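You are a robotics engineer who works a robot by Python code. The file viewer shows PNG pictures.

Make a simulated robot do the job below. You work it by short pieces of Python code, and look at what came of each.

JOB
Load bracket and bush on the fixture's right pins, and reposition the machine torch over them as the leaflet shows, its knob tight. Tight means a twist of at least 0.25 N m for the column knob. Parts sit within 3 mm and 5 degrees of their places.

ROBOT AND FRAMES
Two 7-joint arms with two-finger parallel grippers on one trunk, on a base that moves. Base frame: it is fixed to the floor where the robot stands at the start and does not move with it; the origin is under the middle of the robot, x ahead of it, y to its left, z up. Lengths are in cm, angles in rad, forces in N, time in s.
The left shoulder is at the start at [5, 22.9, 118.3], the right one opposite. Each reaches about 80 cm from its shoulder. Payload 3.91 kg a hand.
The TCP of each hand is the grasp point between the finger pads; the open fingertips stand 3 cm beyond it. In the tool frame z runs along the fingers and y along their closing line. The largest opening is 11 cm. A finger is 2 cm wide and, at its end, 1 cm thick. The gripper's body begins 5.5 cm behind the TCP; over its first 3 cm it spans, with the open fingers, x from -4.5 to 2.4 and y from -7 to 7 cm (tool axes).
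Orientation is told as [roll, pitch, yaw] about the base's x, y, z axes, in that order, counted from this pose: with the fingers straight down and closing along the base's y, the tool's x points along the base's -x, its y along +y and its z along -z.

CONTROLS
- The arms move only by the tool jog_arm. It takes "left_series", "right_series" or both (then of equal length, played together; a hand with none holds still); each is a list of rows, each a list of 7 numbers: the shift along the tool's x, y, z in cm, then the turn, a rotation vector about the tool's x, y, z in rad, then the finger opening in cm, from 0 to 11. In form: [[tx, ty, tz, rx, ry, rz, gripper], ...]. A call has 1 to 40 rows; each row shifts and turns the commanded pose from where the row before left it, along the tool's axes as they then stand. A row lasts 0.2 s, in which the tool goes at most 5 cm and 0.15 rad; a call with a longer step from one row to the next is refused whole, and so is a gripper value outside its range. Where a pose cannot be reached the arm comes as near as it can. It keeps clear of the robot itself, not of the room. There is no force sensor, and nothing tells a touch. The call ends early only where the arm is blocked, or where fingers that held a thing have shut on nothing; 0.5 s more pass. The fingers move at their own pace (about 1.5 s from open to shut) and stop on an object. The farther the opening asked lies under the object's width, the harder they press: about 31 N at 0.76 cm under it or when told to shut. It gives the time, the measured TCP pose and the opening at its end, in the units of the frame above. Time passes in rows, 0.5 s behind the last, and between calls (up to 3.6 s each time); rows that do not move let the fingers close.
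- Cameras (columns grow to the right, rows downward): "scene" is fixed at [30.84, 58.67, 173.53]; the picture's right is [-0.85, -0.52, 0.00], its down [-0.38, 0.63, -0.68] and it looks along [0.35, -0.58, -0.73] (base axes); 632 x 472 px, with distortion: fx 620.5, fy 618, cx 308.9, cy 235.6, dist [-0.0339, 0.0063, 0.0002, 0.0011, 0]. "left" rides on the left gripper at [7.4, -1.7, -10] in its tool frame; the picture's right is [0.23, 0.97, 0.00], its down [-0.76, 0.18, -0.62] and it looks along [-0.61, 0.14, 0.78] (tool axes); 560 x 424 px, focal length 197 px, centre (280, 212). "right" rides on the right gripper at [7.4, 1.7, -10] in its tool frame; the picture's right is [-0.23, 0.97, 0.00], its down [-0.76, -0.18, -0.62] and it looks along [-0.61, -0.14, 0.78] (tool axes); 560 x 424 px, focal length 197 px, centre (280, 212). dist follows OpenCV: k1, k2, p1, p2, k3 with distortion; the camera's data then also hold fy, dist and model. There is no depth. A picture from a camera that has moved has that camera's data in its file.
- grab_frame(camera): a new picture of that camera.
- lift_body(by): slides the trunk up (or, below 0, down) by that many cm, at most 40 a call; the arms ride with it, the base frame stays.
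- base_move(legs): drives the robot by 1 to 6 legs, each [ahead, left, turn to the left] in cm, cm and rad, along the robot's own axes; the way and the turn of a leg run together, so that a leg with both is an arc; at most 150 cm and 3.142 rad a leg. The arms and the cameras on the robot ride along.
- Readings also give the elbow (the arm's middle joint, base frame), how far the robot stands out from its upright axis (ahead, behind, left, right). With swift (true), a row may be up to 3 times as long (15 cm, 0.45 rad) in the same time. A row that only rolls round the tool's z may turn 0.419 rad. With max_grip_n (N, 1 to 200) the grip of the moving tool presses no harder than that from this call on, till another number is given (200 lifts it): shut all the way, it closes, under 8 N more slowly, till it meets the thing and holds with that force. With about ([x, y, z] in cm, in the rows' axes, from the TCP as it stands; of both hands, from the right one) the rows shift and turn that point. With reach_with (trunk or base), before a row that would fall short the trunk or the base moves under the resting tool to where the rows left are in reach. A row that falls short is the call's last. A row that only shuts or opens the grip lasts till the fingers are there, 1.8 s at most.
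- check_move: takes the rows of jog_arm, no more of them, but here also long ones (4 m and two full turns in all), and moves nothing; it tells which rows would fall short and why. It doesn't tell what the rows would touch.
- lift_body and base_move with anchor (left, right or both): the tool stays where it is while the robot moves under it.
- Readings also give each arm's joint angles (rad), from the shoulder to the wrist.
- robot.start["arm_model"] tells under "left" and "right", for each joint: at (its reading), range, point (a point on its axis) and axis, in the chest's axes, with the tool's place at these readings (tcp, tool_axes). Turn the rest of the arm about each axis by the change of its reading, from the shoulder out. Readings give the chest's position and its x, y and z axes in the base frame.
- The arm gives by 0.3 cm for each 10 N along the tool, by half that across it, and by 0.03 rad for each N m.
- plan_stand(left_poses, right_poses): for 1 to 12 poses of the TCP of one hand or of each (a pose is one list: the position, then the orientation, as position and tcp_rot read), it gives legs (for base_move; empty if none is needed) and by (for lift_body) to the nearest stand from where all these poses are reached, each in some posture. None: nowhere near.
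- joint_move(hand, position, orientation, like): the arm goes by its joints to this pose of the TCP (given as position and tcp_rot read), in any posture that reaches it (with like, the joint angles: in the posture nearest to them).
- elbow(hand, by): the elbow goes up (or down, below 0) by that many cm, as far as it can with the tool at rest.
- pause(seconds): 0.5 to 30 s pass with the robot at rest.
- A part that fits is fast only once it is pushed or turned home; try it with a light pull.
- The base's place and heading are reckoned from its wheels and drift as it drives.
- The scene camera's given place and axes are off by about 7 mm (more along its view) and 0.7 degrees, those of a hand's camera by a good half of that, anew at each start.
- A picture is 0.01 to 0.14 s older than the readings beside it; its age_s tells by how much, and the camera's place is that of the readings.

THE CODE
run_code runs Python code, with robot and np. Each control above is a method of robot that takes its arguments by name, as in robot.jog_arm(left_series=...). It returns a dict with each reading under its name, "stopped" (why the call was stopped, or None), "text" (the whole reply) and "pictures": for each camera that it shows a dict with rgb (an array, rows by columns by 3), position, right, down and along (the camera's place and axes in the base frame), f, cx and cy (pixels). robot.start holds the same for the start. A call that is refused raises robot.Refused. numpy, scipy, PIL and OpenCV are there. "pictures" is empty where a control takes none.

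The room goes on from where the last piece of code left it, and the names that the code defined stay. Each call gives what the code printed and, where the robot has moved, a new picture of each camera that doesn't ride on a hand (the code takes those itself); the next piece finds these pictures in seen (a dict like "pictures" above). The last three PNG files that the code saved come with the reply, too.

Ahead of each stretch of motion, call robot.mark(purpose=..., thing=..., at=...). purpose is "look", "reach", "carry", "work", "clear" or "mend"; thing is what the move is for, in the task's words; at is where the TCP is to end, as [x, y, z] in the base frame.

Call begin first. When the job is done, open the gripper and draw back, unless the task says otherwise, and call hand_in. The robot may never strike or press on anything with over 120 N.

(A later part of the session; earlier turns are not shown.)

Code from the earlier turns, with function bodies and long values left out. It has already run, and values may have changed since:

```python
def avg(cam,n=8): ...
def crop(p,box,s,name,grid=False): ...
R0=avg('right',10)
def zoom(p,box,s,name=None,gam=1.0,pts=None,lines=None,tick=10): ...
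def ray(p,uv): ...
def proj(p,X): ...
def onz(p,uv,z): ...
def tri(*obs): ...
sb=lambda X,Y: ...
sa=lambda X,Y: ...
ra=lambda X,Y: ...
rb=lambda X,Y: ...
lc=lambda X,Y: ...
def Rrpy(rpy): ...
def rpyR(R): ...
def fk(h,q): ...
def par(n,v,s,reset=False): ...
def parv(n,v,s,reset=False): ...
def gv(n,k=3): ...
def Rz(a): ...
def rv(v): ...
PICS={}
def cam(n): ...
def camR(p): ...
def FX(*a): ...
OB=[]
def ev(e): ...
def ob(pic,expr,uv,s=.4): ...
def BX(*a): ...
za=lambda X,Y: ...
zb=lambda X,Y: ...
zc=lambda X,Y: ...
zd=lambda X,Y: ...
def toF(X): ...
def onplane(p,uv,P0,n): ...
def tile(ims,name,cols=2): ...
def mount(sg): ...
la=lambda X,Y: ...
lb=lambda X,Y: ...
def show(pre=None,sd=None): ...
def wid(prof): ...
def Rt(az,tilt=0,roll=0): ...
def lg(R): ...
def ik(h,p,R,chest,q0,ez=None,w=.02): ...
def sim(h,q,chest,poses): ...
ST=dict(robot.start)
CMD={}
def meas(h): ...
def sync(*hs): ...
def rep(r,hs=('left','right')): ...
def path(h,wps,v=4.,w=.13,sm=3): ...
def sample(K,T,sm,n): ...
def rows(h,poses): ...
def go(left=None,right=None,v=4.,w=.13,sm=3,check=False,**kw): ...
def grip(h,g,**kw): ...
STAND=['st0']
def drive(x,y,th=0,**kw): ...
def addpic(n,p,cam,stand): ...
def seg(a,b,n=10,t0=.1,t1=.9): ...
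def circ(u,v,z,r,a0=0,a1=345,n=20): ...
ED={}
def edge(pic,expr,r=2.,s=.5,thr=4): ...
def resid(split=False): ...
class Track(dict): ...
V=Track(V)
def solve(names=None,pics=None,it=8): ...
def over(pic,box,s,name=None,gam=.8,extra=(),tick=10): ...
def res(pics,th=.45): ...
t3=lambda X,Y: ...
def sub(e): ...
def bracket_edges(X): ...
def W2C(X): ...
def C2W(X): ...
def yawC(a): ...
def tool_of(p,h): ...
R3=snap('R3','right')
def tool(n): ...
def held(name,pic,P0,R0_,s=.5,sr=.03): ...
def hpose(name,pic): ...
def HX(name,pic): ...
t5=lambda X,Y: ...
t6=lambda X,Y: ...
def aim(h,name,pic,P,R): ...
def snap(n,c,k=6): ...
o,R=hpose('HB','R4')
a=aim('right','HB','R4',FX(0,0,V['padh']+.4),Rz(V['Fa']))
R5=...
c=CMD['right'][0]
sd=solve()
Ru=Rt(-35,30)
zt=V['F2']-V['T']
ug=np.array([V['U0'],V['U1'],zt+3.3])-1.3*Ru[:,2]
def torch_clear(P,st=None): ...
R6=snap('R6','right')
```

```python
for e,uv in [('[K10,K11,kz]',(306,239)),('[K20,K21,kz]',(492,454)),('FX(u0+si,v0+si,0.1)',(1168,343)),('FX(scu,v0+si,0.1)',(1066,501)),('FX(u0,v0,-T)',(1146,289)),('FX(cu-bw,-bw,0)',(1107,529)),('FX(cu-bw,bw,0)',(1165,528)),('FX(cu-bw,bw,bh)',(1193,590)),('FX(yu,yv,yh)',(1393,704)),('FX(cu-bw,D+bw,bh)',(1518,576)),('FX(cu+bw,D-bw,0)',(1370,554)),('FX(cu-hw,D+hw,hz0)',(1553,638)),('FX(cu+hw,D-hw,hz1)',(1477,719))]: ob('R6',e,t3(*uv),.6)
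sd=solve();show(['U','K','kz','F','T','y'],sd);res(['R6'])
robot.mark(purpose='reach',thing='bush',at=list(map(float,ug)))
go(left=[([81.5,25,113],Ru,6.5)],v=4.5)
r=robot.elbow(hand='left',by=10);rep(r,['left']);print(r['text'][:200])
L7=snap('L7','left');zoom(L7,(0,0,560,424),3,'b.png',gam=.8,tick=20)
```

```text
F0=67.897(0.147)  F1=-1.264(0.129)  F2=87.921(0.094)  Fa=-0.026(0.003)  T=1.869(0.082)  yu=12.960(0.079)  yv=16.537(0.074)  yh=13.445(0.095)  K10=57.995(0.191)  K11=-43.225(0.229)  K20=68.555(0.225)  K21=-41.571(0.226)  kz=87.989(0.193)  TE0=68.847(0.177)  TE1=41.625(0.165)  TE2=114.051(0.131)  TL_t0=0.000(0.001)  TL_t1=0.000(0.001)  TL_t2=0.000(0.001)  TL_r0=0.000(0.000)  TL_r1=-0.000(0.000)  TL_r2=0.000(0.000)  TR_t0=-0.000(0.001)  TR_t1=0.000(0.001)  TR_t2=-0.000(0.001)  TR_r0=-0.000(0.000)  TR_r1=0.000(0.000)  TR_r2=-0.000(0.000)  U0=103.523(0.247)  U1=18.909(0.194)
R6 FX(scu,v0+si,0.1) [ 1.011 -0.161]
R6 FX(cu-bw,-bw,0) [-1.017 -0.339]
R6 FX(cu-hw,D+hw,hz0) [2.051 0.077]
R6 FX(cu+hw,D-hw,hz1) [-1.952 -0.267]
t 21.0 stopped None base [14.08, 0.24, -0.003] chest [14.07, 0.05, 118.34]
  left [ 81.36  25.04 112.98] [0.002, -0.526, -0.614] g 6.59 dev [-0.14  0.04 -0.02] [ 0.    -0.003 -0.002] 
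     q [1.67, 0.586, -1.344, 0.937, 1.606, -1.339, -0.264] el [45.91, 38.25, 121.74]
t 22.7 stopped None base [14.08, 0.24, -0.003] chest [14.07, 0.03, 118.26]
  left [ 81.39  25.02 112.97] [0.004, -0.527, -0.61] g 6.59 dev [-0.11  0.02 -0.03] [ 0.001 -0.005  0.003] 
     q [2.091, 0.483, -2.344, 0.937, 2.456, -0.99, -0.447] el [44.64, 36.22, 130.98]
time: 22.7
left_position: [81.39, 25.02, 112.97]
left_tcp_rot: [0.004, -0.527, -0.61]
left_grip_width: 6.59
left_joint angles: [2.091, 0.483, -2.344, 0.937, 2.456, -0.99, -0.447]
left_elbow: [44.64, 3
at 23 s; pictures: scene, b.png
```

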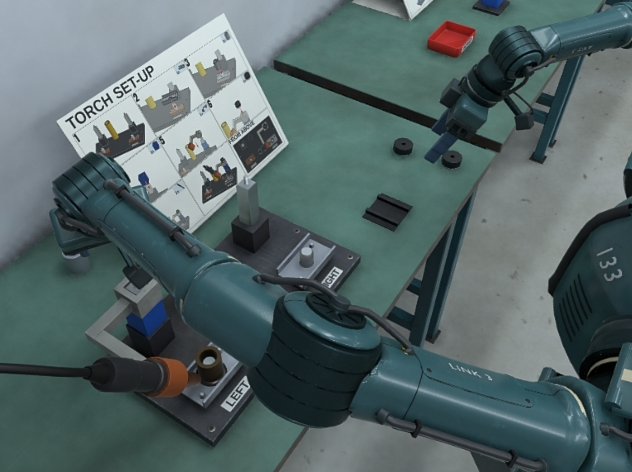

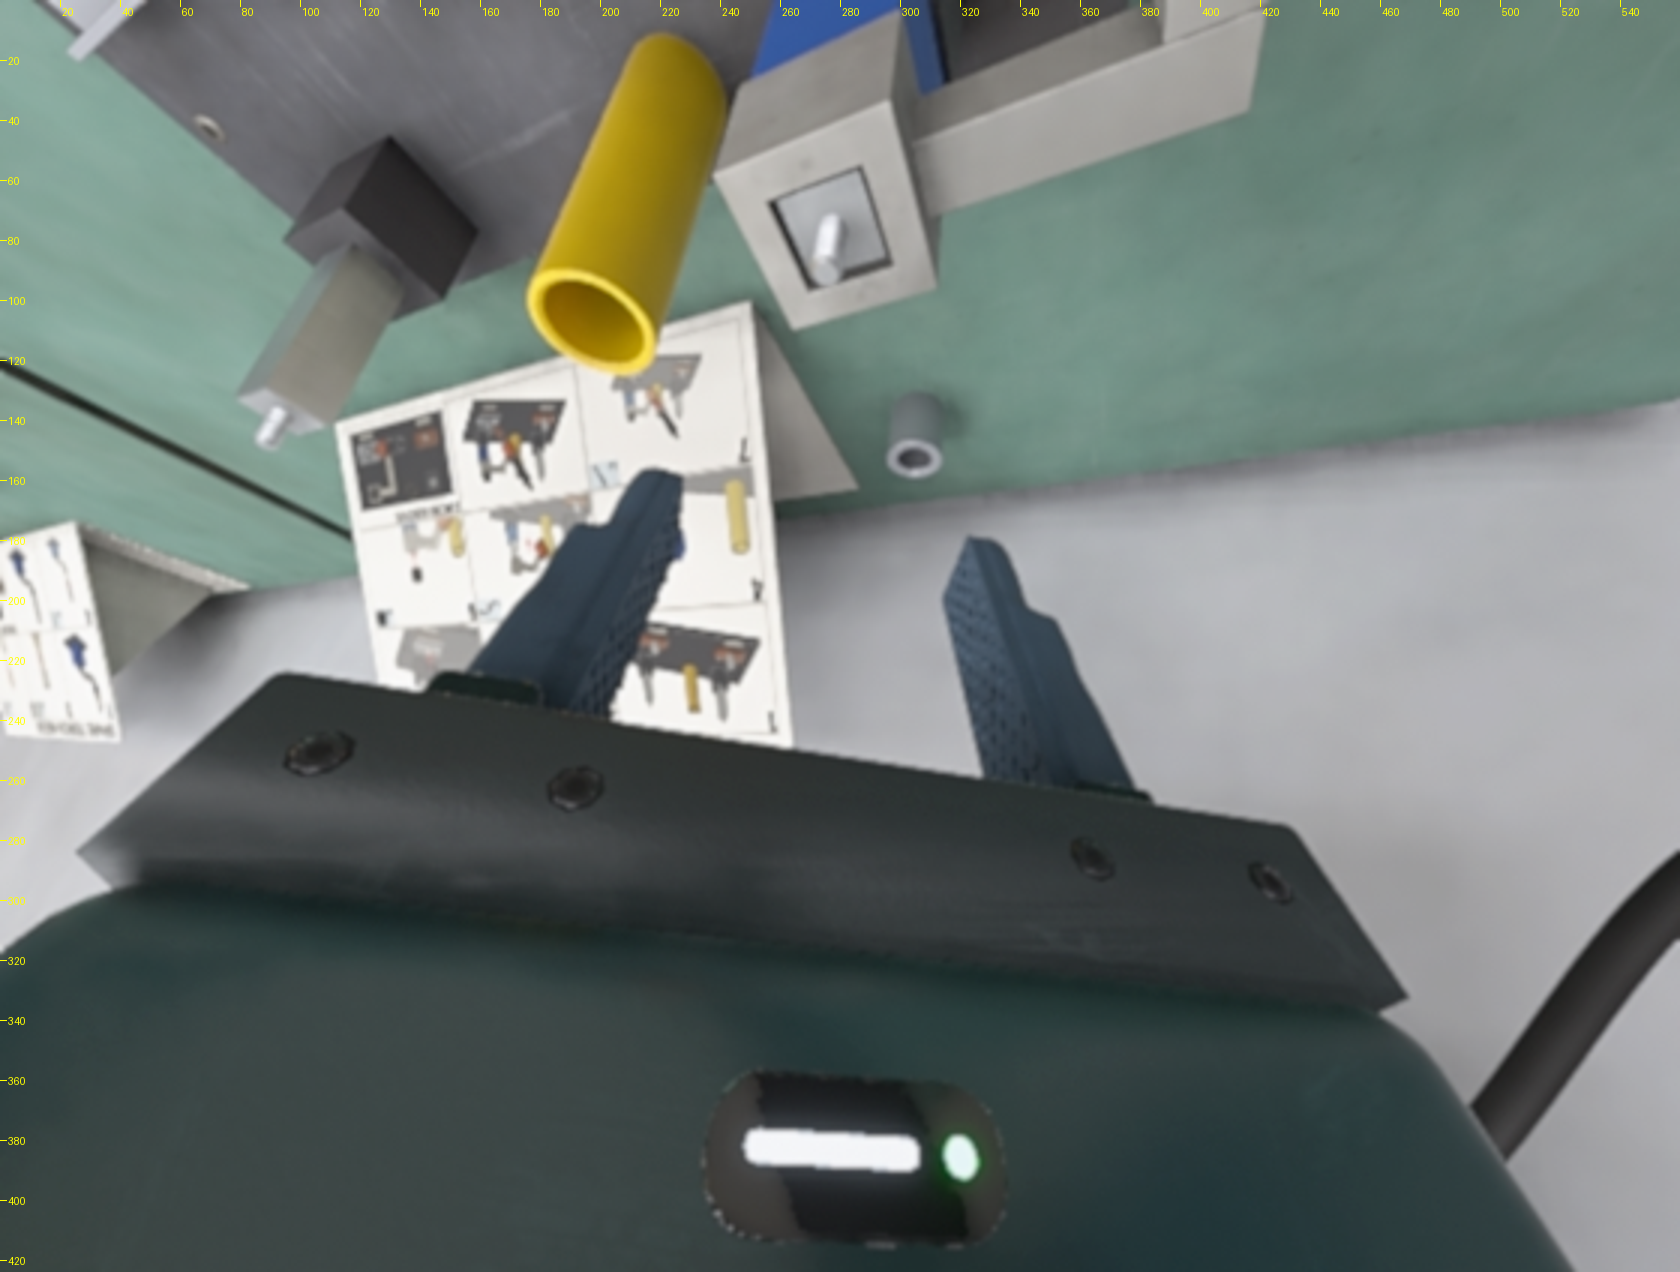

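```python
for e,uv in [('FX(cu-hw,D-hw,hz1)',(713,177)),('FX(cu-hw,D+hw,hz1)',(891,98)),('FX(cu+hw,D+hw,hz1)',(937,288)),('FX(cu+hw,D-hw,hz1)',(792,331)),('FX(yu,yv,yh)',(594,324)),('FX(scu,v0+si,0.1)',(208,128)),('FX(cu-bw,-bw,0)',(390,134)),('FX(cu-bw,bw,0)',(479,232)),('FX(cu-bw,bw,bh)',(443,302)),('FX(cu+bw,-bw,bh)',(283,240)),('FX(cu-pw,pw,ph)',(323,427)),('FX(cu+pw,-pw,ph)',(238,401)),('[U0,U1,F2-T+uh]',(914.5,458)),('FX(cu+barw,D+barv+barw,barz)',(1249,110))]: ob('L7',e,t3(*uv),.7)
solve();par('yo',2.1,.2);par('yi',1.75,.2)
def sq(u,v,z,w,k): 
    c=[(-1,-1),(-1,1),(1,1),(1,-1),(-1,-1)];return seg([u+w*c[k][0],v+w*c[k][1],z],[u+w*c[k+1][0],v+w*c[k+1][1],z],8)
parv('A',[0,0],.06);par('Aa',0,.02)
def AX(*a): return FX(np.array([V['cu']+V['A0'],V['D']+V['A1'],0])+np.array(a,float).reshape(-1,3).squeeze()@Rz(V['Aa']).T)
import re
def sub(e):
    if ('hw' in e or 'hi,' in e or 'barw' in e) and e.startswith('FX(cu'): return e.replace('FX(cu','AX(0').replace(',D',',0')
    return e
OB[:]=[(p,sub(e),uv,s) for p,e,uv,s in OB]
for k in range(2):
    for e in ['FX(circ(yu,yv,yh,yo))','FX(circ(yu,yv,yh,yi))']+[f'AX(sq(0,0,hz1,hw,{i}))' for i in range(4)]+['AX(seg([barw,3,barz],[barw,9,barz]))','AX(seg([-barw,3,barz],[-barw,7,barz]))']: edge('L7',e,1.5);edge('S0',e,1.)
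    for e in ['circ(U0,U1,F2-T+uh,uo)','circ(U0,U1,F2-T+uh,ui)']: edge('L7',e,1.2)
    sd=solve()
show(['U','u','A','F','h','y','cu','D','pw','ph','bw','bh','bar','left'],sd);res(['L7'])
def curve_tri(pa,A,pb,Bp):
    Bd=np.concatenate([np.linspace(Bp[i],Bp[i+1],20) for i in range(len(Bp)-1)])
    for a in A:
        rs=[tri((pa,a),(pb,b)) for b in Bd];k=np.argmin([np.abs(np.array(r[1])).sum() for r in rs]);print(rs[k],k)
CR0=np.array([(560,291),(545,290.5),(530,294),(519,300),(512,308),(509,322),(511,343)],float)
CR6=np.array([(560,290),(552,298),(549,312),(546,335),(539,351),(527,362)],float)
CL7=np.array([(560,298),(538,320),(518,346),(497,377)],float)
curve_tri(cam('L7'),CL7,cam('R0'),CR0);curve_tri(cam('L7'),CL7,cam('R6'),CR6);curve_tri(cam('R6'),CR6,cam('R0'),CR0)
print('leaf',tri((cam('L7'),t3(751,301)),(cam('S0'),sa(775,236))),tri((cam('L7'),t3(860,490)),(cam('S0'),sa(410,20))))
```

```text
left_t0=0.393(0.019)  left_t1=0.091(0.046)  left_t2=0.592(0.062)  left_r0=-0.004(0.002)  left_r1=0.000(0.001)  left_r2=-0.001(0.001)  F0=67.915(0.138)  F1=-1.263(0.128)  F2=87.914(0.086)  Fa=-0.026(0.002)  u0=-6.454(0.022)  u1=16.439(0.067)  D=25.993(0.050)  cu=12.036(0.032)  bw=2.343(0.012)  bh=5.469(0.044)  pw=1.234(0.010)  ph=14.158(0.068)  hw=2.281(0.010)  hi=1.287(0.023)  hz1=14.534(0.065)  hz0=10.614(0.082)  yu=12.944(0.052)  yv=16.531(0.051)  yh=13.488(0.065)  barv=8.505(0.038)  barw=0.907(0.007)  barz=13.586(0.070)  hr=1.250(0.007)  hr2=0.448(0.005)  hau=-1.400(0.013)  hav=3.805(0.017)  hbu=1.299(0.015)  hbv=-3.580(0.019)  U0=103.579(0.222)  U1=18.867(0.184)  uh=4.539(0.054)  uo=1.885(0.014)  ui=1.208(0.013)  yo=2.106(0.013)  yi=1.669(0.012)  A0=-0.068(0.037)  A1=0.035(0.029)  Aa=0.007(0.003)
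L7 FX(cu-bw,-bw,0) [-18.371  11.673]
L7 FX(cu-bw,bw,0) [-28.61  -32.408]
L7 FX(cu-bw,bw,bh) [-32.851 -30.481]
L7 FX(cu+bw,-bw,bh) [34.555 28.254]
L7 FX(cu-pw,pw,ph) [-18.373 -13.79 ]
L7 FX(cu+pw,-pw,ph) [21.461 11.762]
L7 FX(circ(yu,yv,yh,yo)) 19 -0.03 0.51
L7 circ(U0,U1,F2-T+uh,ui) 20 0.47 0.14
(array([ 94.26 ,  42.821, 115.941]), [array([-0.1, -0.1]), array([0., 0.])]) 91
(array([ 92.785,  40.576, 117.617]), [array([-0.1, -0. ]), array([0., 0.])]) 98
(array([ 95.607,  40.367, 119.622]), [array([0., 0.]), array([-0., -0.])]) 111
(array([ 94.567,  38.331, 121.786]), [array([0.3, 0.2]), array([-0.1, -0. ])]) 119
(array([ 93.783,  42.574, 115.948]), [array([ 0. , -0.5]), array([0. , 0.2])]) 23
(array([ 94.141,  41.239, 117.593]), [array([-0. , -0.2]), array([0. , 0.1])]) 34
(array([ 94.704,  39.989, 119.556]), [array([0. , 0.1]), array([-0., -0.])]) 45
(array([ 95.434,  38.619, 121.957]), [array([0.1, 0.4]), array([-0.1, -0.1])]) 55
(array([ 92.551,  44.864, 113.893]), [array([-0.,  0.]), array([ 0., -0.])]) 71
(array([ 93.801,  43.171, 115.441]), [array([ 0.1, -0.1]), array([-0. ,  0.1])]) 87
(array([ 94.337,  40.726, 118.306]), [array([ 0.1, -0.1]), array([-0. ,  0.1])]) 104
(array([ 94.902,  37.924, 122.326]), [array([ 1.9, -2.6]), array([-0.6,  3.1])]) 119
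(array([ 94.21 ,  35.573, 123.953]), [array([ 9. , -8.8]), array([-4. , 10.8])]) 119
(array([ 94.043,  33.507, 125.025]), [array([ 17.3, -12.8]), array([-9.4, 16.6])]) 119
leaf (array([91.822, 11.805, 86.341]), [array([ 0., -0.]), array([-0., -0.])]) (array([109.771,  11.837,  87.528]), [array([-0.4,  0.1]), array([-0.5,  0.5])])
at 23 s; pictures: none, as the robot has not moved
```

```python
mp={'FX(cu-bw,-bw,0)':'FX(cu-bw,bw,0)','FX(cu-bw,bw,0)':'FX(cu+bw,bw,0)','FX(cu-bw,bw,bh)':'FX(cu+bw,bw,bh)','FX(cu+bw,-bw,bh)':'FX(cu-bw,-bw,bh)','FX(cu-pw,pw,ph)':'FX(cu+pw,pw,ph)','FX(cu+pw,-pw,ph)':'FX(cu-pw,-pw,ph)'}
OB[:]=[(p,mp.get(e,e) if p=='L7' else e,uv,s) for p,e,uv,s in OB]
ED.pop(('L7','circ(U0,U1,F2-T+uh,ui)'))
sd=solve();res(['L7']);show(['U','u','A','F','h','y','cu','D','pw','ph','bw','bh','bar','left'],sd)
for uv in [(546,335),(539,351),(527,362),(509,339)]:
    o,d=ray(cam('R6'),uv);print([o+d*(x-o[0])/d[0] for x in(92,96,100,108,115)])
pp=[[96,37,125],[105,37,128],[115,37,128],[100,25,128],[110,15,130]]
for n in['L7','R6','R0','S0']: print(n,proj(cam(n),pp).round(0).tolist())
tile([zoom(R6,(470,270,560,390),7),zoom(R0,(470,270,560,424),5)],'a.png')
```

```text
L7 FX(cu+pw,pw,ph) [2.881 0.227]
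L7 FX(cu-pw,-pw,ph) [-1.582 -0.879]
L7 FX(circ(yu,yv,yh,yo)) 19 -0.03 0.5
left_t0=0.389(0.019)  left_t1=0.086(0.046)  left_t2=0.601(0.062)  left_r0=-0.004(0.002)  left_r1=0.001(0.001)  left_r2=-0.001(0.001)  F0=67.929(0.138)  F1=-1.256(0.128)  F2=87.901(0.086)  Fa=-0.026(0.002)  u0=-6.459(0.022)  u1=16.445(0.067)  D=26.016(0.050)  cu=12.047(0.032)  bw=2.357(0.012)  bh=5.460(0.042)  pw=1.236(0.009)  ph=14.187(0.060)  hw=2.280(0.010)  hi=1.289(0.023)  hz1=14.513(0.065)  hz0=10.584(0.082)  yu=13.005(0.049)  yv=16.522(0.051)  yh=13.434(0.064)  barv=8.509(0.038)  barw=0.907(0.007)  barz=13.562(0.069)  hr=1.250(0.007)  hr2=0.448(0.005)  hau=-1.400(0.013)  hav=3.805(0.017)  hbu=1.299(0.015)  hbv=-3.580(0.019)  U0=103.582(0.221)  U1=18.930(0.184)  uh=4.550(0.054)  uo=1.885(0.014)  ui=1.234(0.014)  yo=2.107(0.013)  yi=1.670(0.012)  A0=-0.039(0.036)  A1=0.019(0.029)  Aa=0.007(0.003)
[array([ 92.   ,  33.299, 122.106]), array([ 96.   ,  38.407, 122.962]), array([100.   ,  43.516, 123.819]), array([108.   ,  53.732, 125.532]), array([115.   ,  62.671, 127.032])]
[array([ 92.   ,  29.534, 124.615]), array([ 96.   ,  34.323, 125.684]), array([100.   ,  39.113, 126.752]), array([108.   ,  48.692, 128.89 ]), array([115.   ,  57.074, 130.761])]
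[array([ 92.   ,  25.521, 126.071]), array([ 96.   ,  29.971, 127.263]), array([100.   ,  34.422, 128.455]), array([108.   ,  43.323, 130.839]), array([115.   ,  51.111, 132.925])]
[array([ 92.   ,  24.247, 121.91 ]), array([ 96.  ,  28.59, 122.75]), array([100.   ,  32.933, 123.59 ]), array([108.   ,  41.618, 125.27 ]), array([115.   ,  49.218, 126.74 ])]
L7 [[476.0, 419.0], [447.0, 414.0], [426.0, 382.0], [326.0, 396.0], [278.0, 368.0]]
R6 [[547.0, 346.0], [512.0, 355.0], [477.0, 349.0], [491.0, 365.0], [426.0, 370.0]]
R0 [[514.0, 361.0], [508.0, 386.0], [491.0, 393.0], [463.0, 384.0], [417.0, 404.0]]
S0 [[-79.0, 180.0], [-138.0, 134.0], [-185.0, 107.0], [-25.0, 95.0], [-17.0, 24.0]]
at 23 s; pictures: a.png
```

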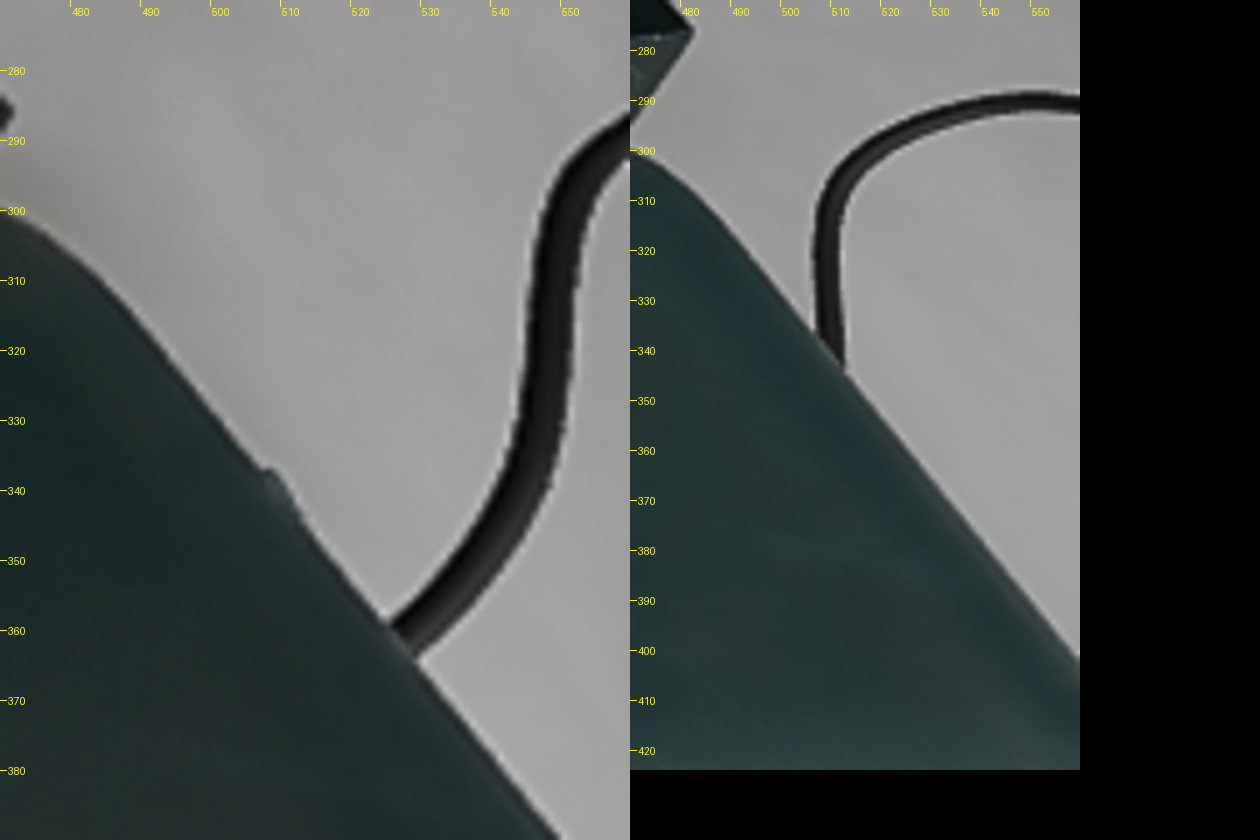

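```python
OB[:]=[o for o in OB if not(o[0]=='L7' and ',ph)' in o[1])]
drive(33,-6)
L8=snap('L8','left');R8=snap('R8','right')
over('L8',(0,0,560,424),2,'a.png',extra=['circ(U0,U1,F2-T+uh,uo)'],tick=20);zoom(R8,(0,0,560,424),3,'b.png',gam=.8,tick=20)
```

```text
t 24.6 stopped None base [33.57, -5.8, -0.004] chest [33.56, -5.86, 118.29]
  left [101.11  18.85 112.83] [0.002, -0.525, -0.61] g 6.59 dev [0. 0. 0.] [0. 0. 0.] 
     q [2.089, 0.485, -2.34, 0.937, 2.454, -0.991, -0.445] el [63.57, 29.87, 131.19]
  right [ 75.49 -32.19 106.07] [-0.001, -0.436, 0.261] g 6.93 dev [0. 0. 0.] [0. 0. 0.] 
     q [2.07, 1.248, -1.937, 2.241, -1.676, 1.234, -2.391] el [49.06, -57.57, 122.98]
at 25 s; pictures: scene, a.png, b.png
```

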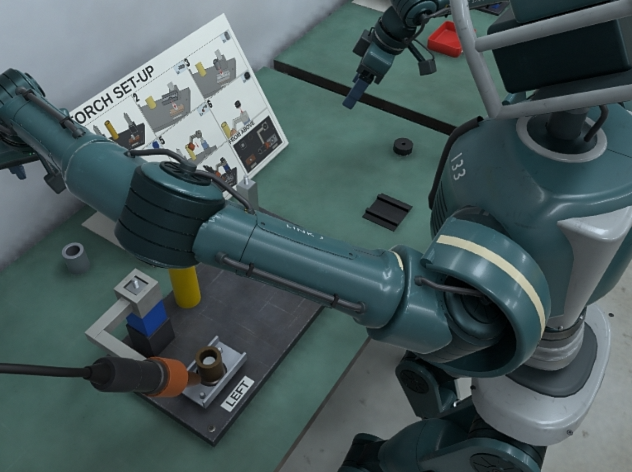

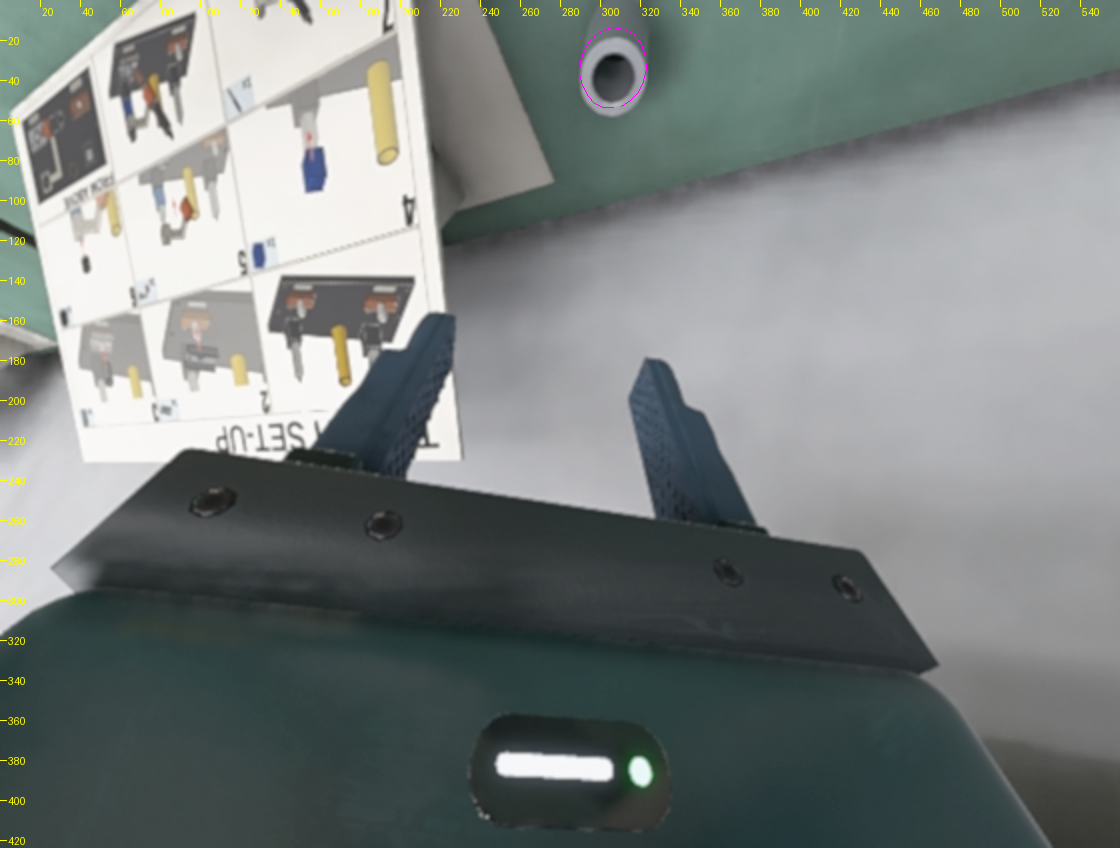

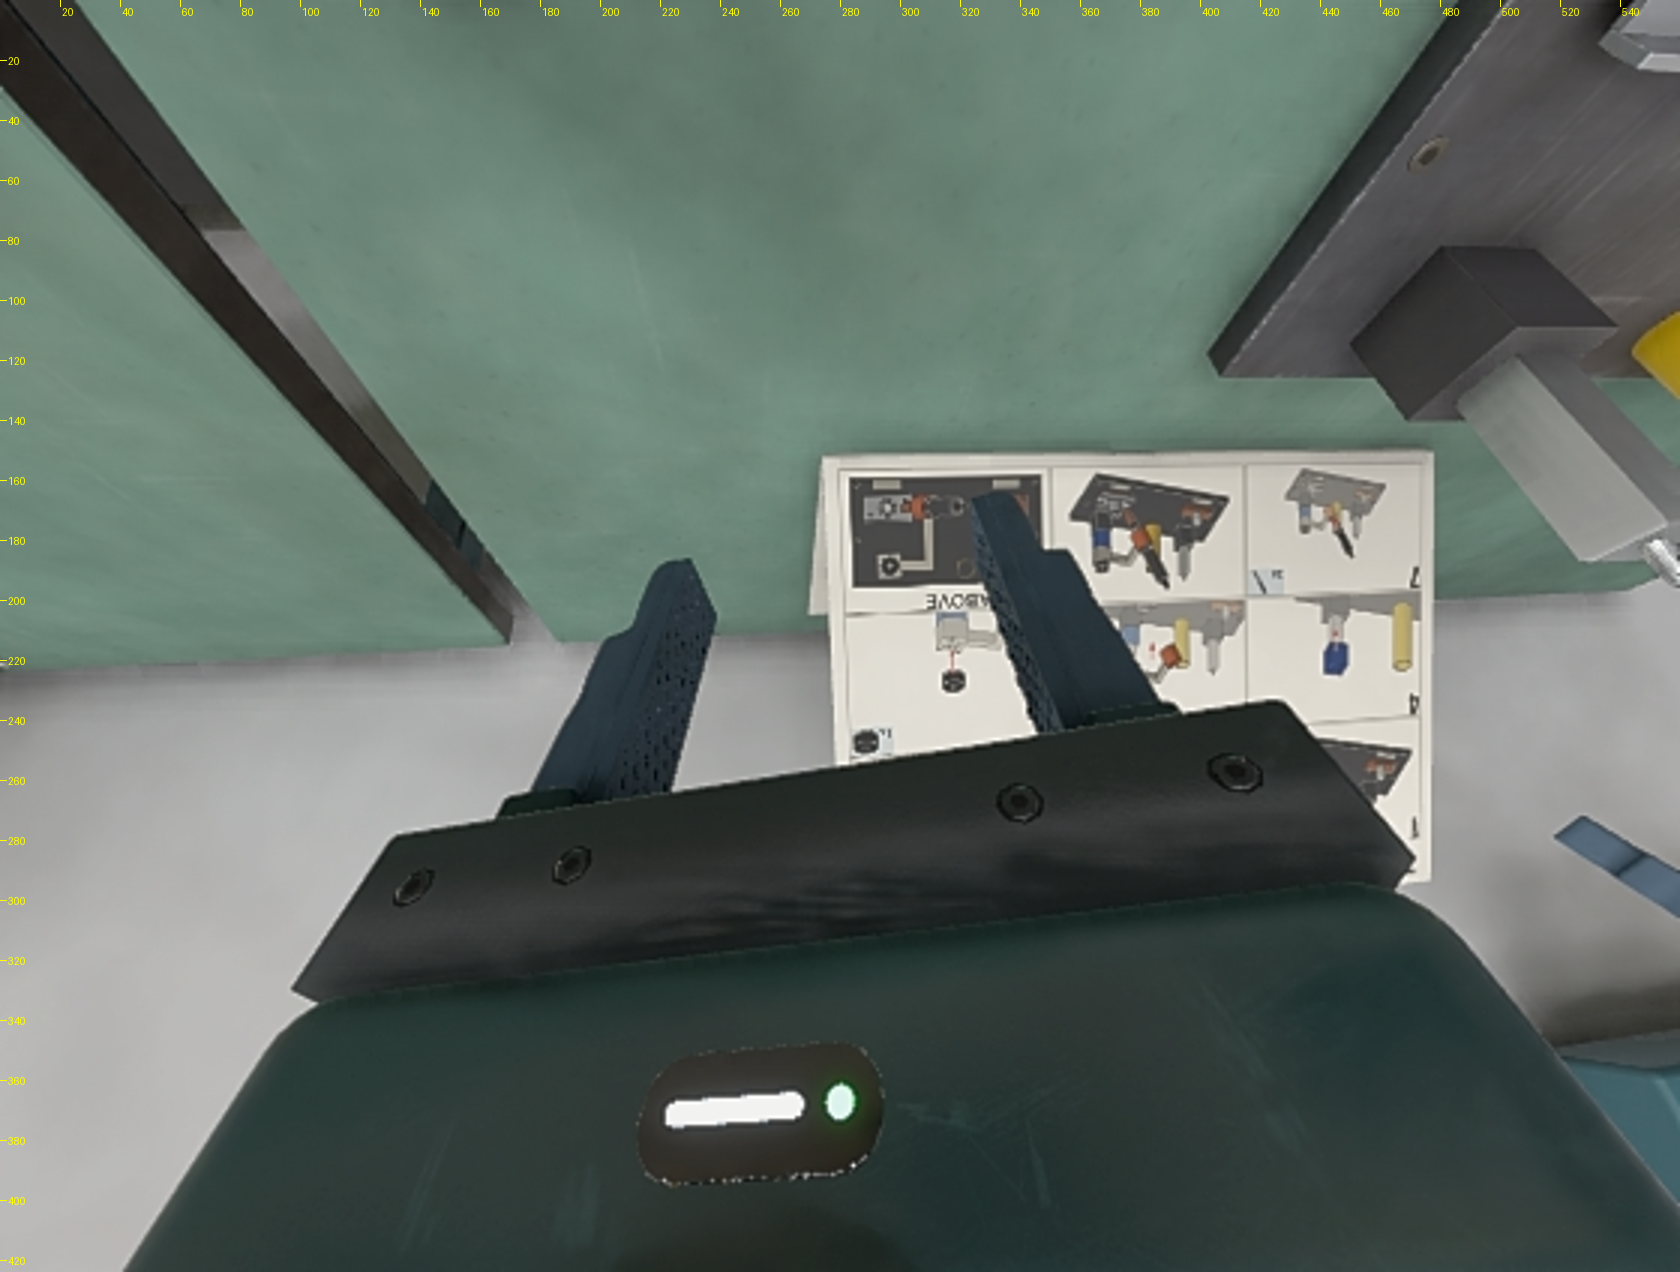

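```python
for e,uv in [('FX(scu,v0+si,0.1)',(1428,154)),('FX(u1,v0,0)',(1221,377)),('FX(u1,v0,-T)',(1207,353)),('FX(cu+bw,-bw,0)',(1349,344)),('FX(cu+bw,-bw,bh)',(1407,421)),('FX(cu-bw,bw,bh)',(1619,326)),('FX(cu-bw,bw,0)',(1531,246)),('FX(cu-bw,-bw,0)',(1444,246)),('FX(cu+pw,-pw,ph)',(1582,561))]: ob('R8',e,t3(*uv),.8)
ob('L8','[U0,U1,F2-T+uh]',(306.7,39.3),1);solve()
for e in ['circ(U0,U1,F2-T+uh,uo)','circ(U0,U1,F2-T+uh,ui)']: edge('L8',e,1.5)
sd=solve();res(['L8','R8']);show(['U','u','st','F','T'],sd)
u=W2C([V['U0'],V['U1'],V['F2']-V['T']]);ug=u+[0,0,4.1]-1.3*Ru[:,2];print(ug)
robot.mark(purpose='reach',thing='bush',at=list(map(float,ug)))
go(left=[(ug+[-1.5,1.1,6],Ru),(ug,Ru)],check=True)
go(left=[(ug+[-1.5,1.1,6],Ru)])
print(torch_clear(ST['left_elbow']))
L9=snap('L9','left');over('L9',(0,0,560,424),2,'a.png',extra=['circ(U0,U1,F2-T+uh,uo)','circ(U0,U1,F2-T,uo)'],tick=20)
```

```text
R8 FX(cu-bw,-bw,0) [-1.262 -0.47 ]
st0_0=-0.000(0.001)  st0_1=0.000(0.001)  st0_2=-0.000(0.000)  F0=67.944(0.130)  F1=-1.266(0.125)  F2=87.908(0.080)  Fa=-0.027(0.002)  u0=-6.459(0.021)  u1=16.453(0.056)  T=1.893(0.070)  TE0=68.921(0.157)  TE1=41.669(0.148)  TE2=114.034(0.123)  TL_t0=0.000(0.001)  TL_t1=0.000(0.001)  TL_t2=0.000(0.001)  TL_r0=0.000(0.000)  TL_r1=-0.000(0.000)  TL_r2=0.000(0.000)  TR_t0=-0.000(0.001)  TR_t1=0.000(0.001)  TR_t2=-0.000(0.001)  TR_r0=-0.000(0.000)  TR_r1=0.000(0.000)  TR_r2=-0.000(0.000)  st1_0=0.007(0.132)  st1_1=0.218(0.148)  st1_2=-0.001(0.002)  U0=103.688(0.194)  U1=18.856(0.176)  uh=4.533(0.052)  uo=1.891(0.011)  ui=1.216(0.010)  st2_0=-0.205(0.167)  st2_1=0.037(0.251)  st2_2=0.002(0.004)
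[103.395  19.056  91.241]
NOT MOVED 8 every row is in reach
t 26.4 stopped None base [33.62, -5.82, -0.004] chest [33.51, -6.08, 118.16]
  left [101.81  20.27  97.37] [-0.001, -0.524, -0.61] g 6.59 dev [-0.09  0.11  0.13] [-0.001  0.     0.   ] 
     q [1.709, 0.567, -2.077, 0.929, 2.157, -0.815, -0.442] el [65.47, 32.09, 121.02]
(np.float64(12.520359079497064), np.float64(29.720466137049968))
at 26 s; pictures: scene, a.png
```

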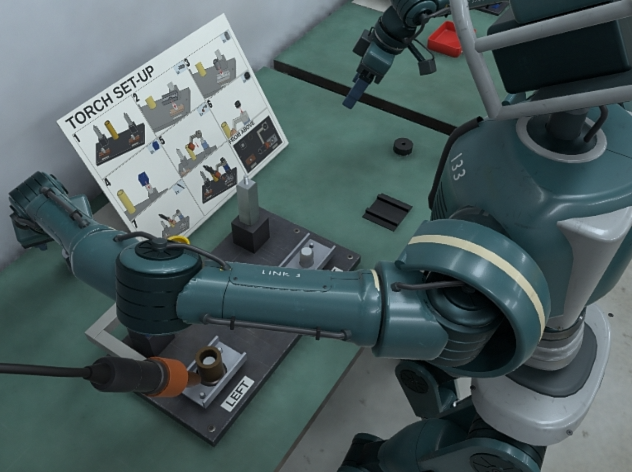

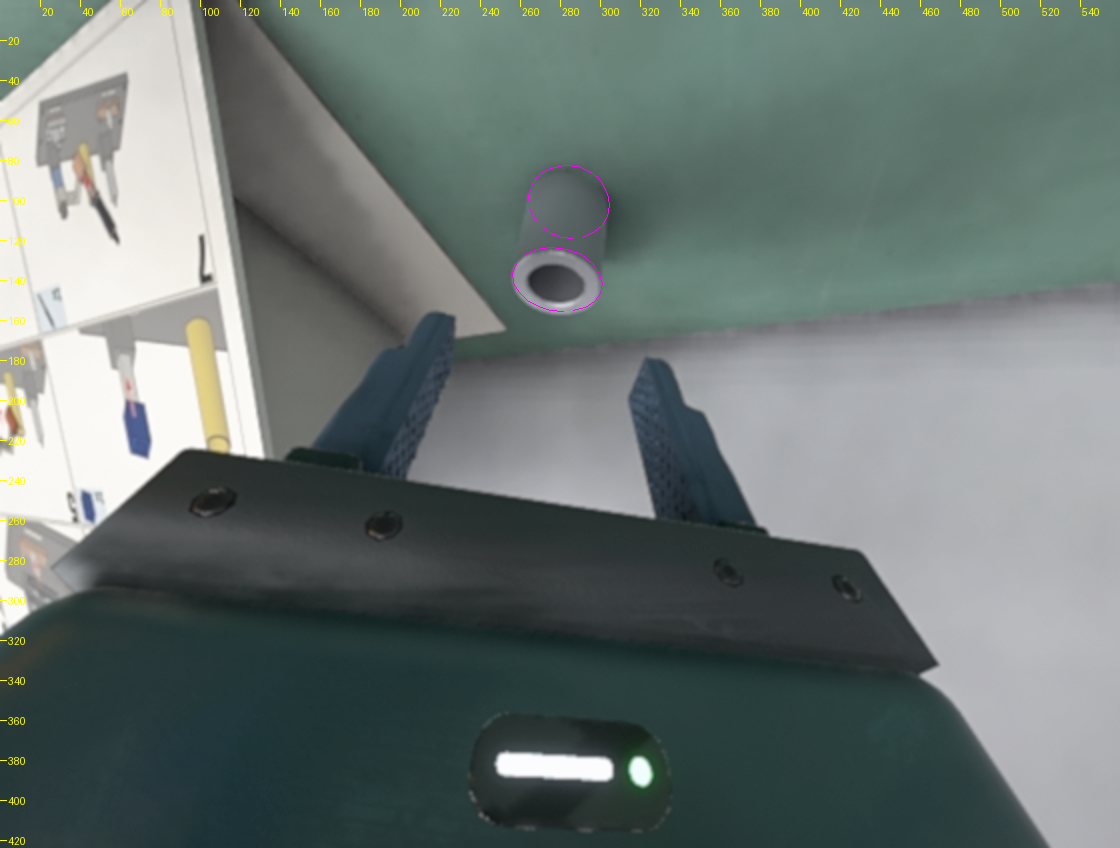

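```python
for e in ['circ(U0,U1,F2-T+uh,uo)','circ(U0,U1,F2-T+uh,ui)']: edge('L9',e,2.2)
solve();res(['L9'])
def cmd_for(pic,P,R=None):
    "commanded pose that brings the true TCP to world pose P,R"
    t,Rt_=tool(pic);Z=Rz(-V[PICS[pic]['stand']+'_2']);c,Rc=PICS[pic]['cmd']
    return c+Z@(np.array(P)-t),(Rc if R is None else Z@R@Rt_.T@Z.T@Rc)
a=cmd_for('L9',np.array([V['U0'],V['U1'],V['F2']-V['T']+4.05])-1.3*Ru[:,2],Ru);print(a[0])
go(left=[(a[0],a[1],5.6)],v=2)
print(torch_clear(ST['left_elbow']))
grip('left',0)
L10=snap('L10','left');over('L10',(200,100,360,260),6,'a.png',extra=['circ(U0,U1,F2-T+uh,uo)','circ(U0,U1,F2-T,uo)'])
```

```text
[103.374  19.065  91.046]
t 28.1 stopped None base [33.62, -5.82, -0.004] chest [33.67, -5.93, 118.48]
  left [103.26  19.1   91.  ] [-0.006, -0.522, -0.614] g 5.49 dev [-0.11  0.04 -0.05] [-0.005  0.002 -0.006] 
     q [1.541, 0.459, -2.03, 0.731, 2.197, -0.775, -0.548] el [67.26, 29.09, 116.55]
(np.float64(12.29241442949946), np.float64(24.36707706165342))
t 29.1 stopped None base [33.62, -5.82, -0.004] chest [33.67, -5.94, 118.48]
  left [103.2   19.04  91.18] [-0.006, -0.522, -0.614] g 0.01 dev [-0.17 -0.02  0.13] [-0.005  0.002 -0.006] 
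     q [1.536, 0.457, -2.023, 0.723, 2.197, -0.78, -0.553] el [67.15, 28.82, 116.49]
at 29 s; pictures: scene, a.png
```

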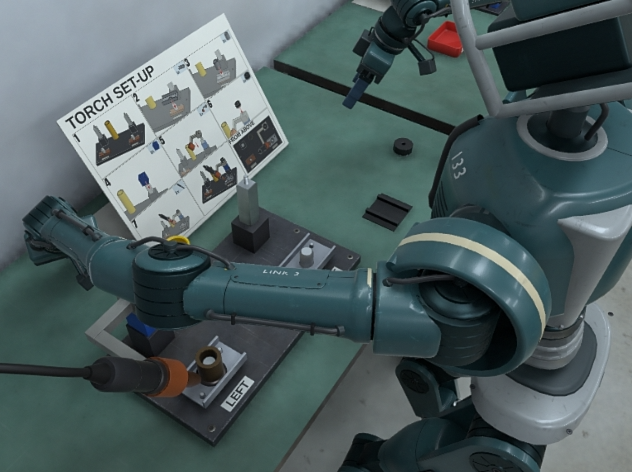

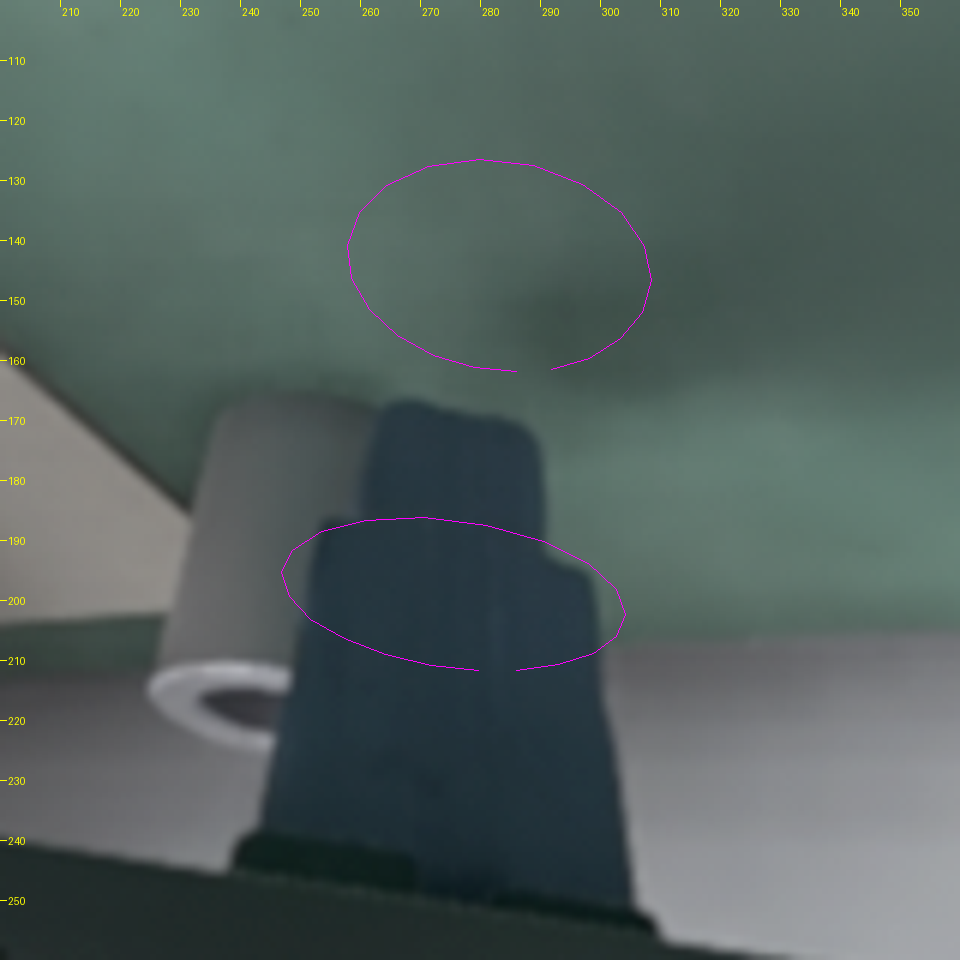

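```python
parv('W',[107,15],3);ob('L10','[W0,W1,F2-T+uh]',(247,218),2);solve(['W'])
for k in range(2):
    edge('L10','circ(W0,W1,F2-T+uh,uo,150,300)',2);solve(['W'])
show(['U','W']);t,R=tool('L10');zt=V['F2']-V['T']
print([(np.array([V['U0'],V['U1'],zt+z])-t)@R for z in(0,2,4.5)],[(np.array([V['W0'],V['W1'],zt+z])-t)@R for z in(0,4.5)])
over('L10',(0,0,560,424),3,'a.png',extra=['circ(U0,U1,F2-T+uh,uo)','circ(W0,W1,F2-T,uo)','circ(W0,W1,F2-T+uh,ui)'],tick=20)
R10=snap('R10','right');over('R10',(440,130,560,330),6,'b.png',extra=['circ(U0,U1,F2-T+uh,uo)','circ(W0,W1,F2-T,uo)','circ(W0,W1,F2-T+uh,uo)'])
print(tri((cam('L8'),(277,90.5)),(cam('L9'),(253.3,165)),(cam('L7'),t3(860,490))))
print(tri((cam('L8'),(231.5,230)),(cam('S0'),(57,121.5))))
```

```text
U0=103.741  U1=18.817  W0=106.715  W1=14.624
[array([1.865, 0.233, 4.968]), array([0.868, 0.228, 3.234]), array([-0.379,  0.221,  1.067])] [array([-2.333, -1.481,  7.388]), array([-4.577, -1.493,  3.488])]
(array([110.778,  11.433,  86.678]), [array([ 0.4, -0. ]), array([-0. ,  0.5]), array([-0.2, -0.3])])
(array([106.874,  11.211, 112.445]), [array([-0.5, -0.3]), array([-0.4, -0. ])])
at 29 s; pictures: a.png, b.png
```

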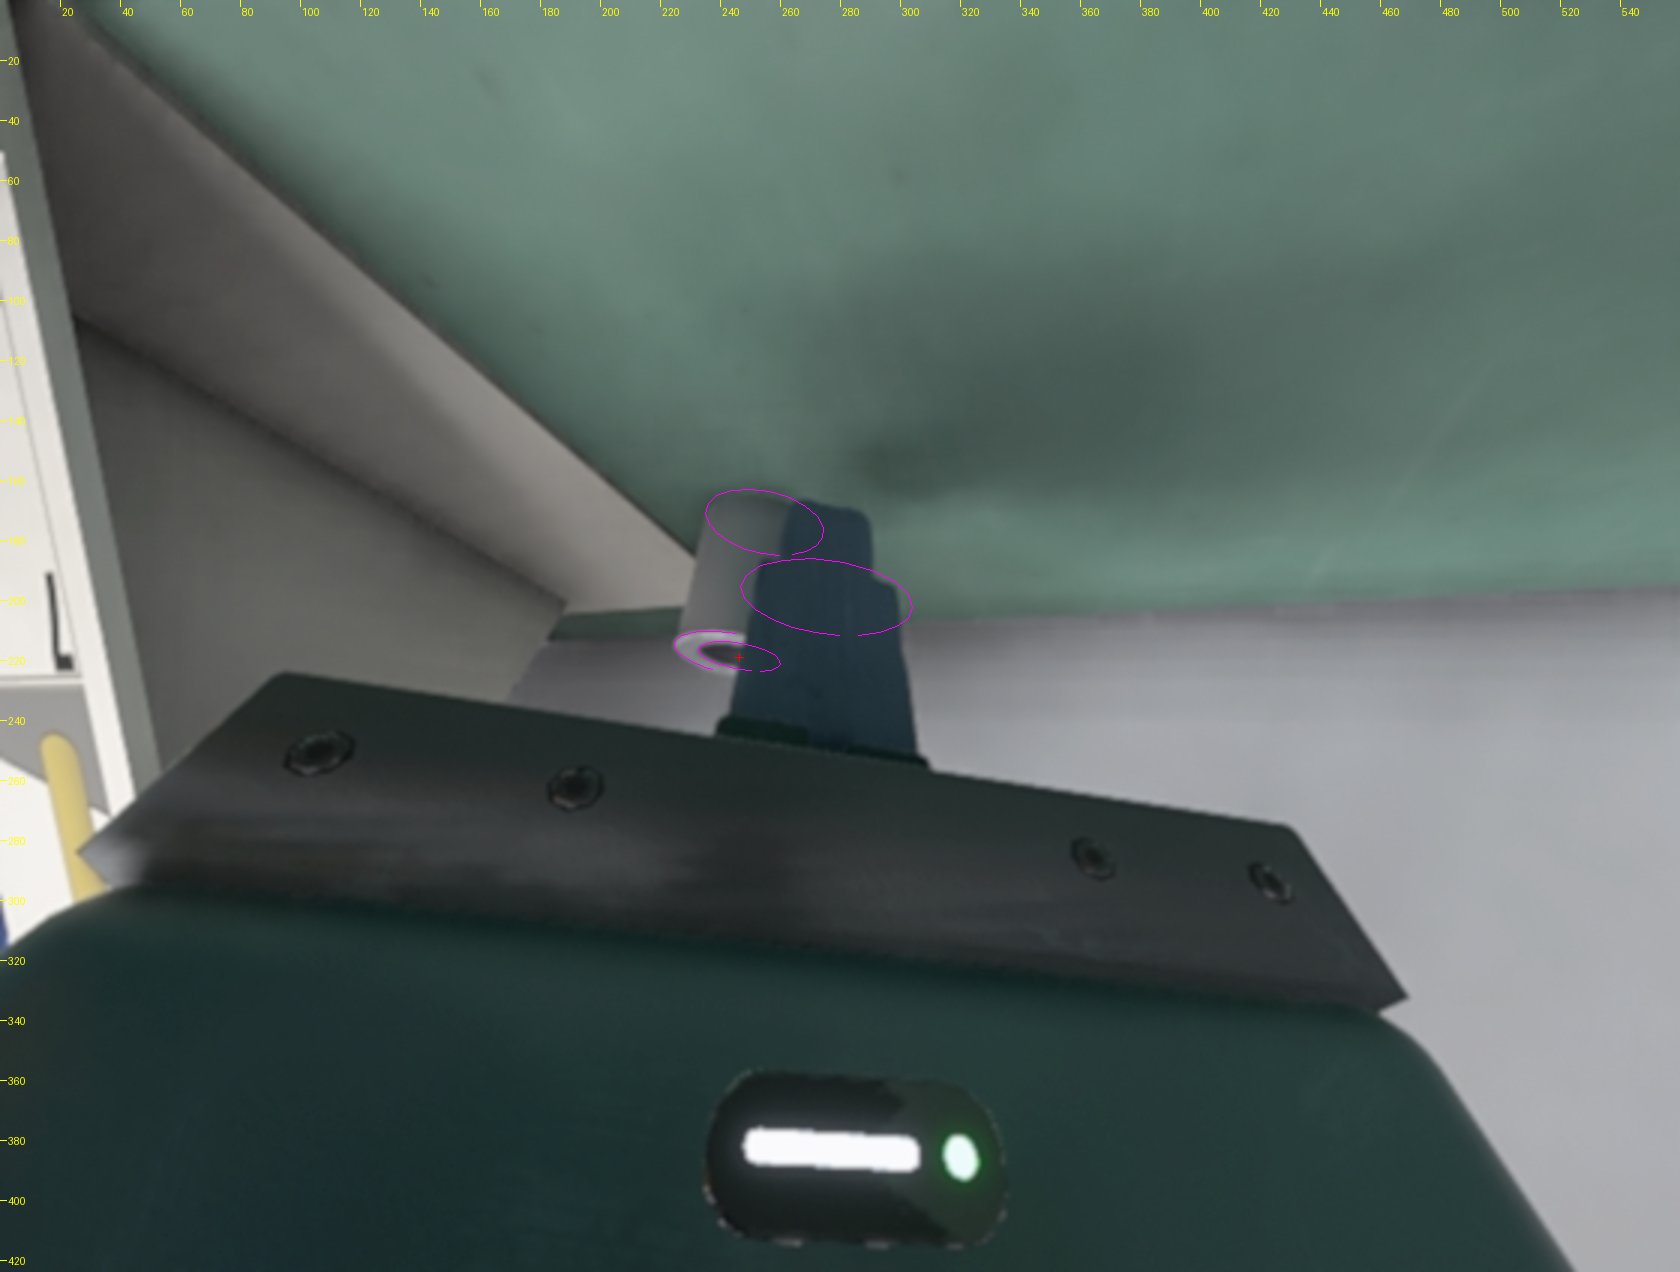

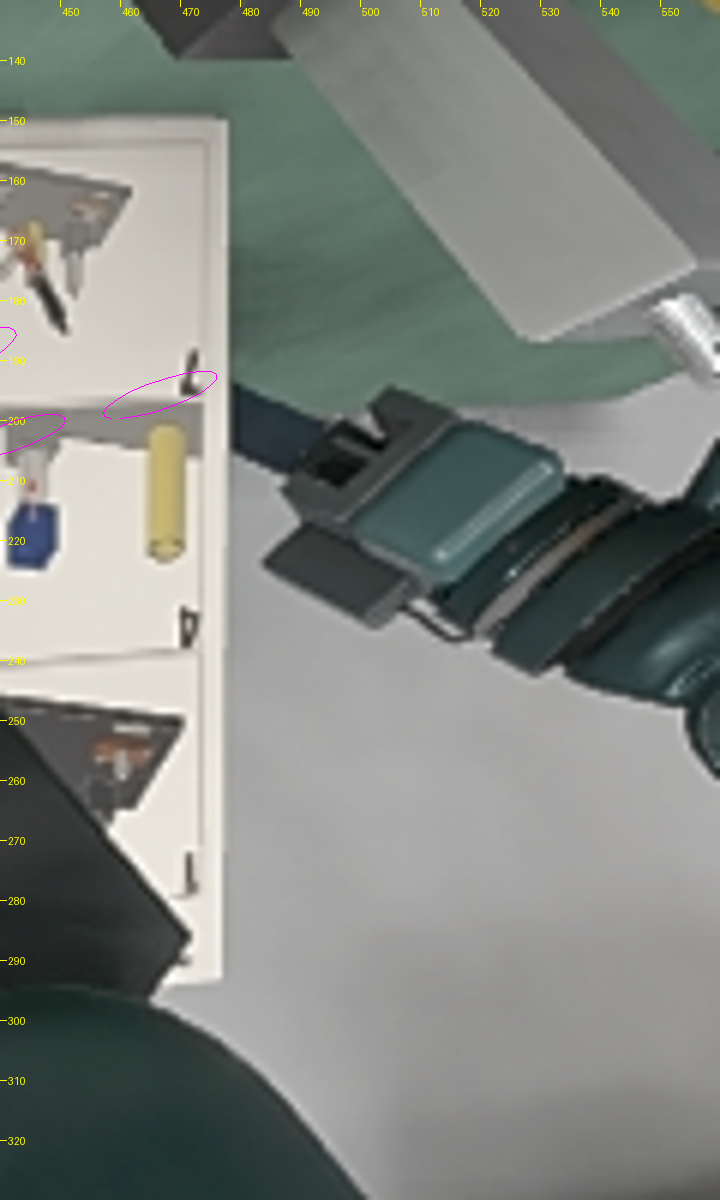

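```python
S10=snap('S10','scene');cS=cam('S10')
bx,by=33.6,-5.9
L=[proj(cS,[[bx+dx,by-20,z],[bx+dx,by+20,z]]) for dx,z in[(10,86),(19,86)]]+[proj(cS,[[bx,by,70],[bx,by,118]])]
zoom(S10,(330,100,632,472),4,'a.png',gam=.7,lines=L,tick=20)
for uv in[(558,362),(545,405),(470,385),(500,440),(420,380),(398,370),(365,437)]:
    print(uv,[onplane(cS,uv,np.array([0,by+y,0]),np.array([0,1,0]))[[0,2]]-[bx,0] for y in(-15,0,15)])
c3=cam('R3');print('R3 thigh')
for uv in[(420,455),(300,470),(200,520),(135,565),(60,570),(0,590),(110,680),(40,610)]:
    print(uv,[onplane(c3,t3(*uv),np.array([0,y,0]),np.array([0,1,0]))[[0,2]]-[14.1,0] for y in(-10,-15,-20)])
tile([zoom(R3,(0,0,170,330),4,gam=.55,tick=20),zoom(R5,(0,0,170,330),4,gam=.55,tick=20)],'b.png')
```

```text
(558, 362) [array([-10.677,  67.955]), array([-9.032, 87.816]), array([ -7.386, 107.677])]
(545, 405) [array([-12.704,  52.329]), array([-10.672,  75.166]), array([-8.64 , 98.003])]
(470, 385) [array([ 2.873, 46.14 ]), array([ 1.938, 70.156]), array([ 1.003, 94.172])]
(500, 440) [array([-8.252, 29.897]), array([-7.068, 57.007]), array([-5.884, 84.116])]
(420, 380) [array([14.064, 37.973]), array([10.998, 63.544]), array([ 7.932, 89.116])]
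(398, 370) [array([19.922, 37.431]), array([15.74 , 63.105]), array([11.558, 88.78 ])]
(365, 437) [array([25.467, -7.318]), array([20.229, 26.88 ]), array([14.991, 61.077])]
R3 thigh
(420, 455) [array([19.019, 62.85 ]), array([-1.626, 37.157]), array([-22.272,  11.465])]
(300, 470) [array([-0.019, 54.257]), array([-31.341,  23.745]), array([-62.664,  -6.767])]
(200, 520) [array([-2.491, 63.277]), array([-35.2  ,  37.824]), array([-67.909,  12.371])]
(135, 565) [array([ 0.605, 71.775]), array([-30.368,  51.087]), array([-61.341,  30.4  ])]
(60, 570) [array([-13.364,  66.767]), array([-52.17 ,  43.271]), array([-90.977,  19.775])]
(0, 590) [array([-18.607,  67.738]), array([-60.355,  44.786]), array([-102.102,   21.835])]
(110, 680) [array([20.432, 89.536]), array([ 0.579, 78.81 ]), array([-19.274,  68.085])]
(40, 610) [array([-2.068, 76.391]), array([-34.54 ,  58.292]), array([-67.012,  40.194])]
at 29 s; pictures: a.png, b.png
```

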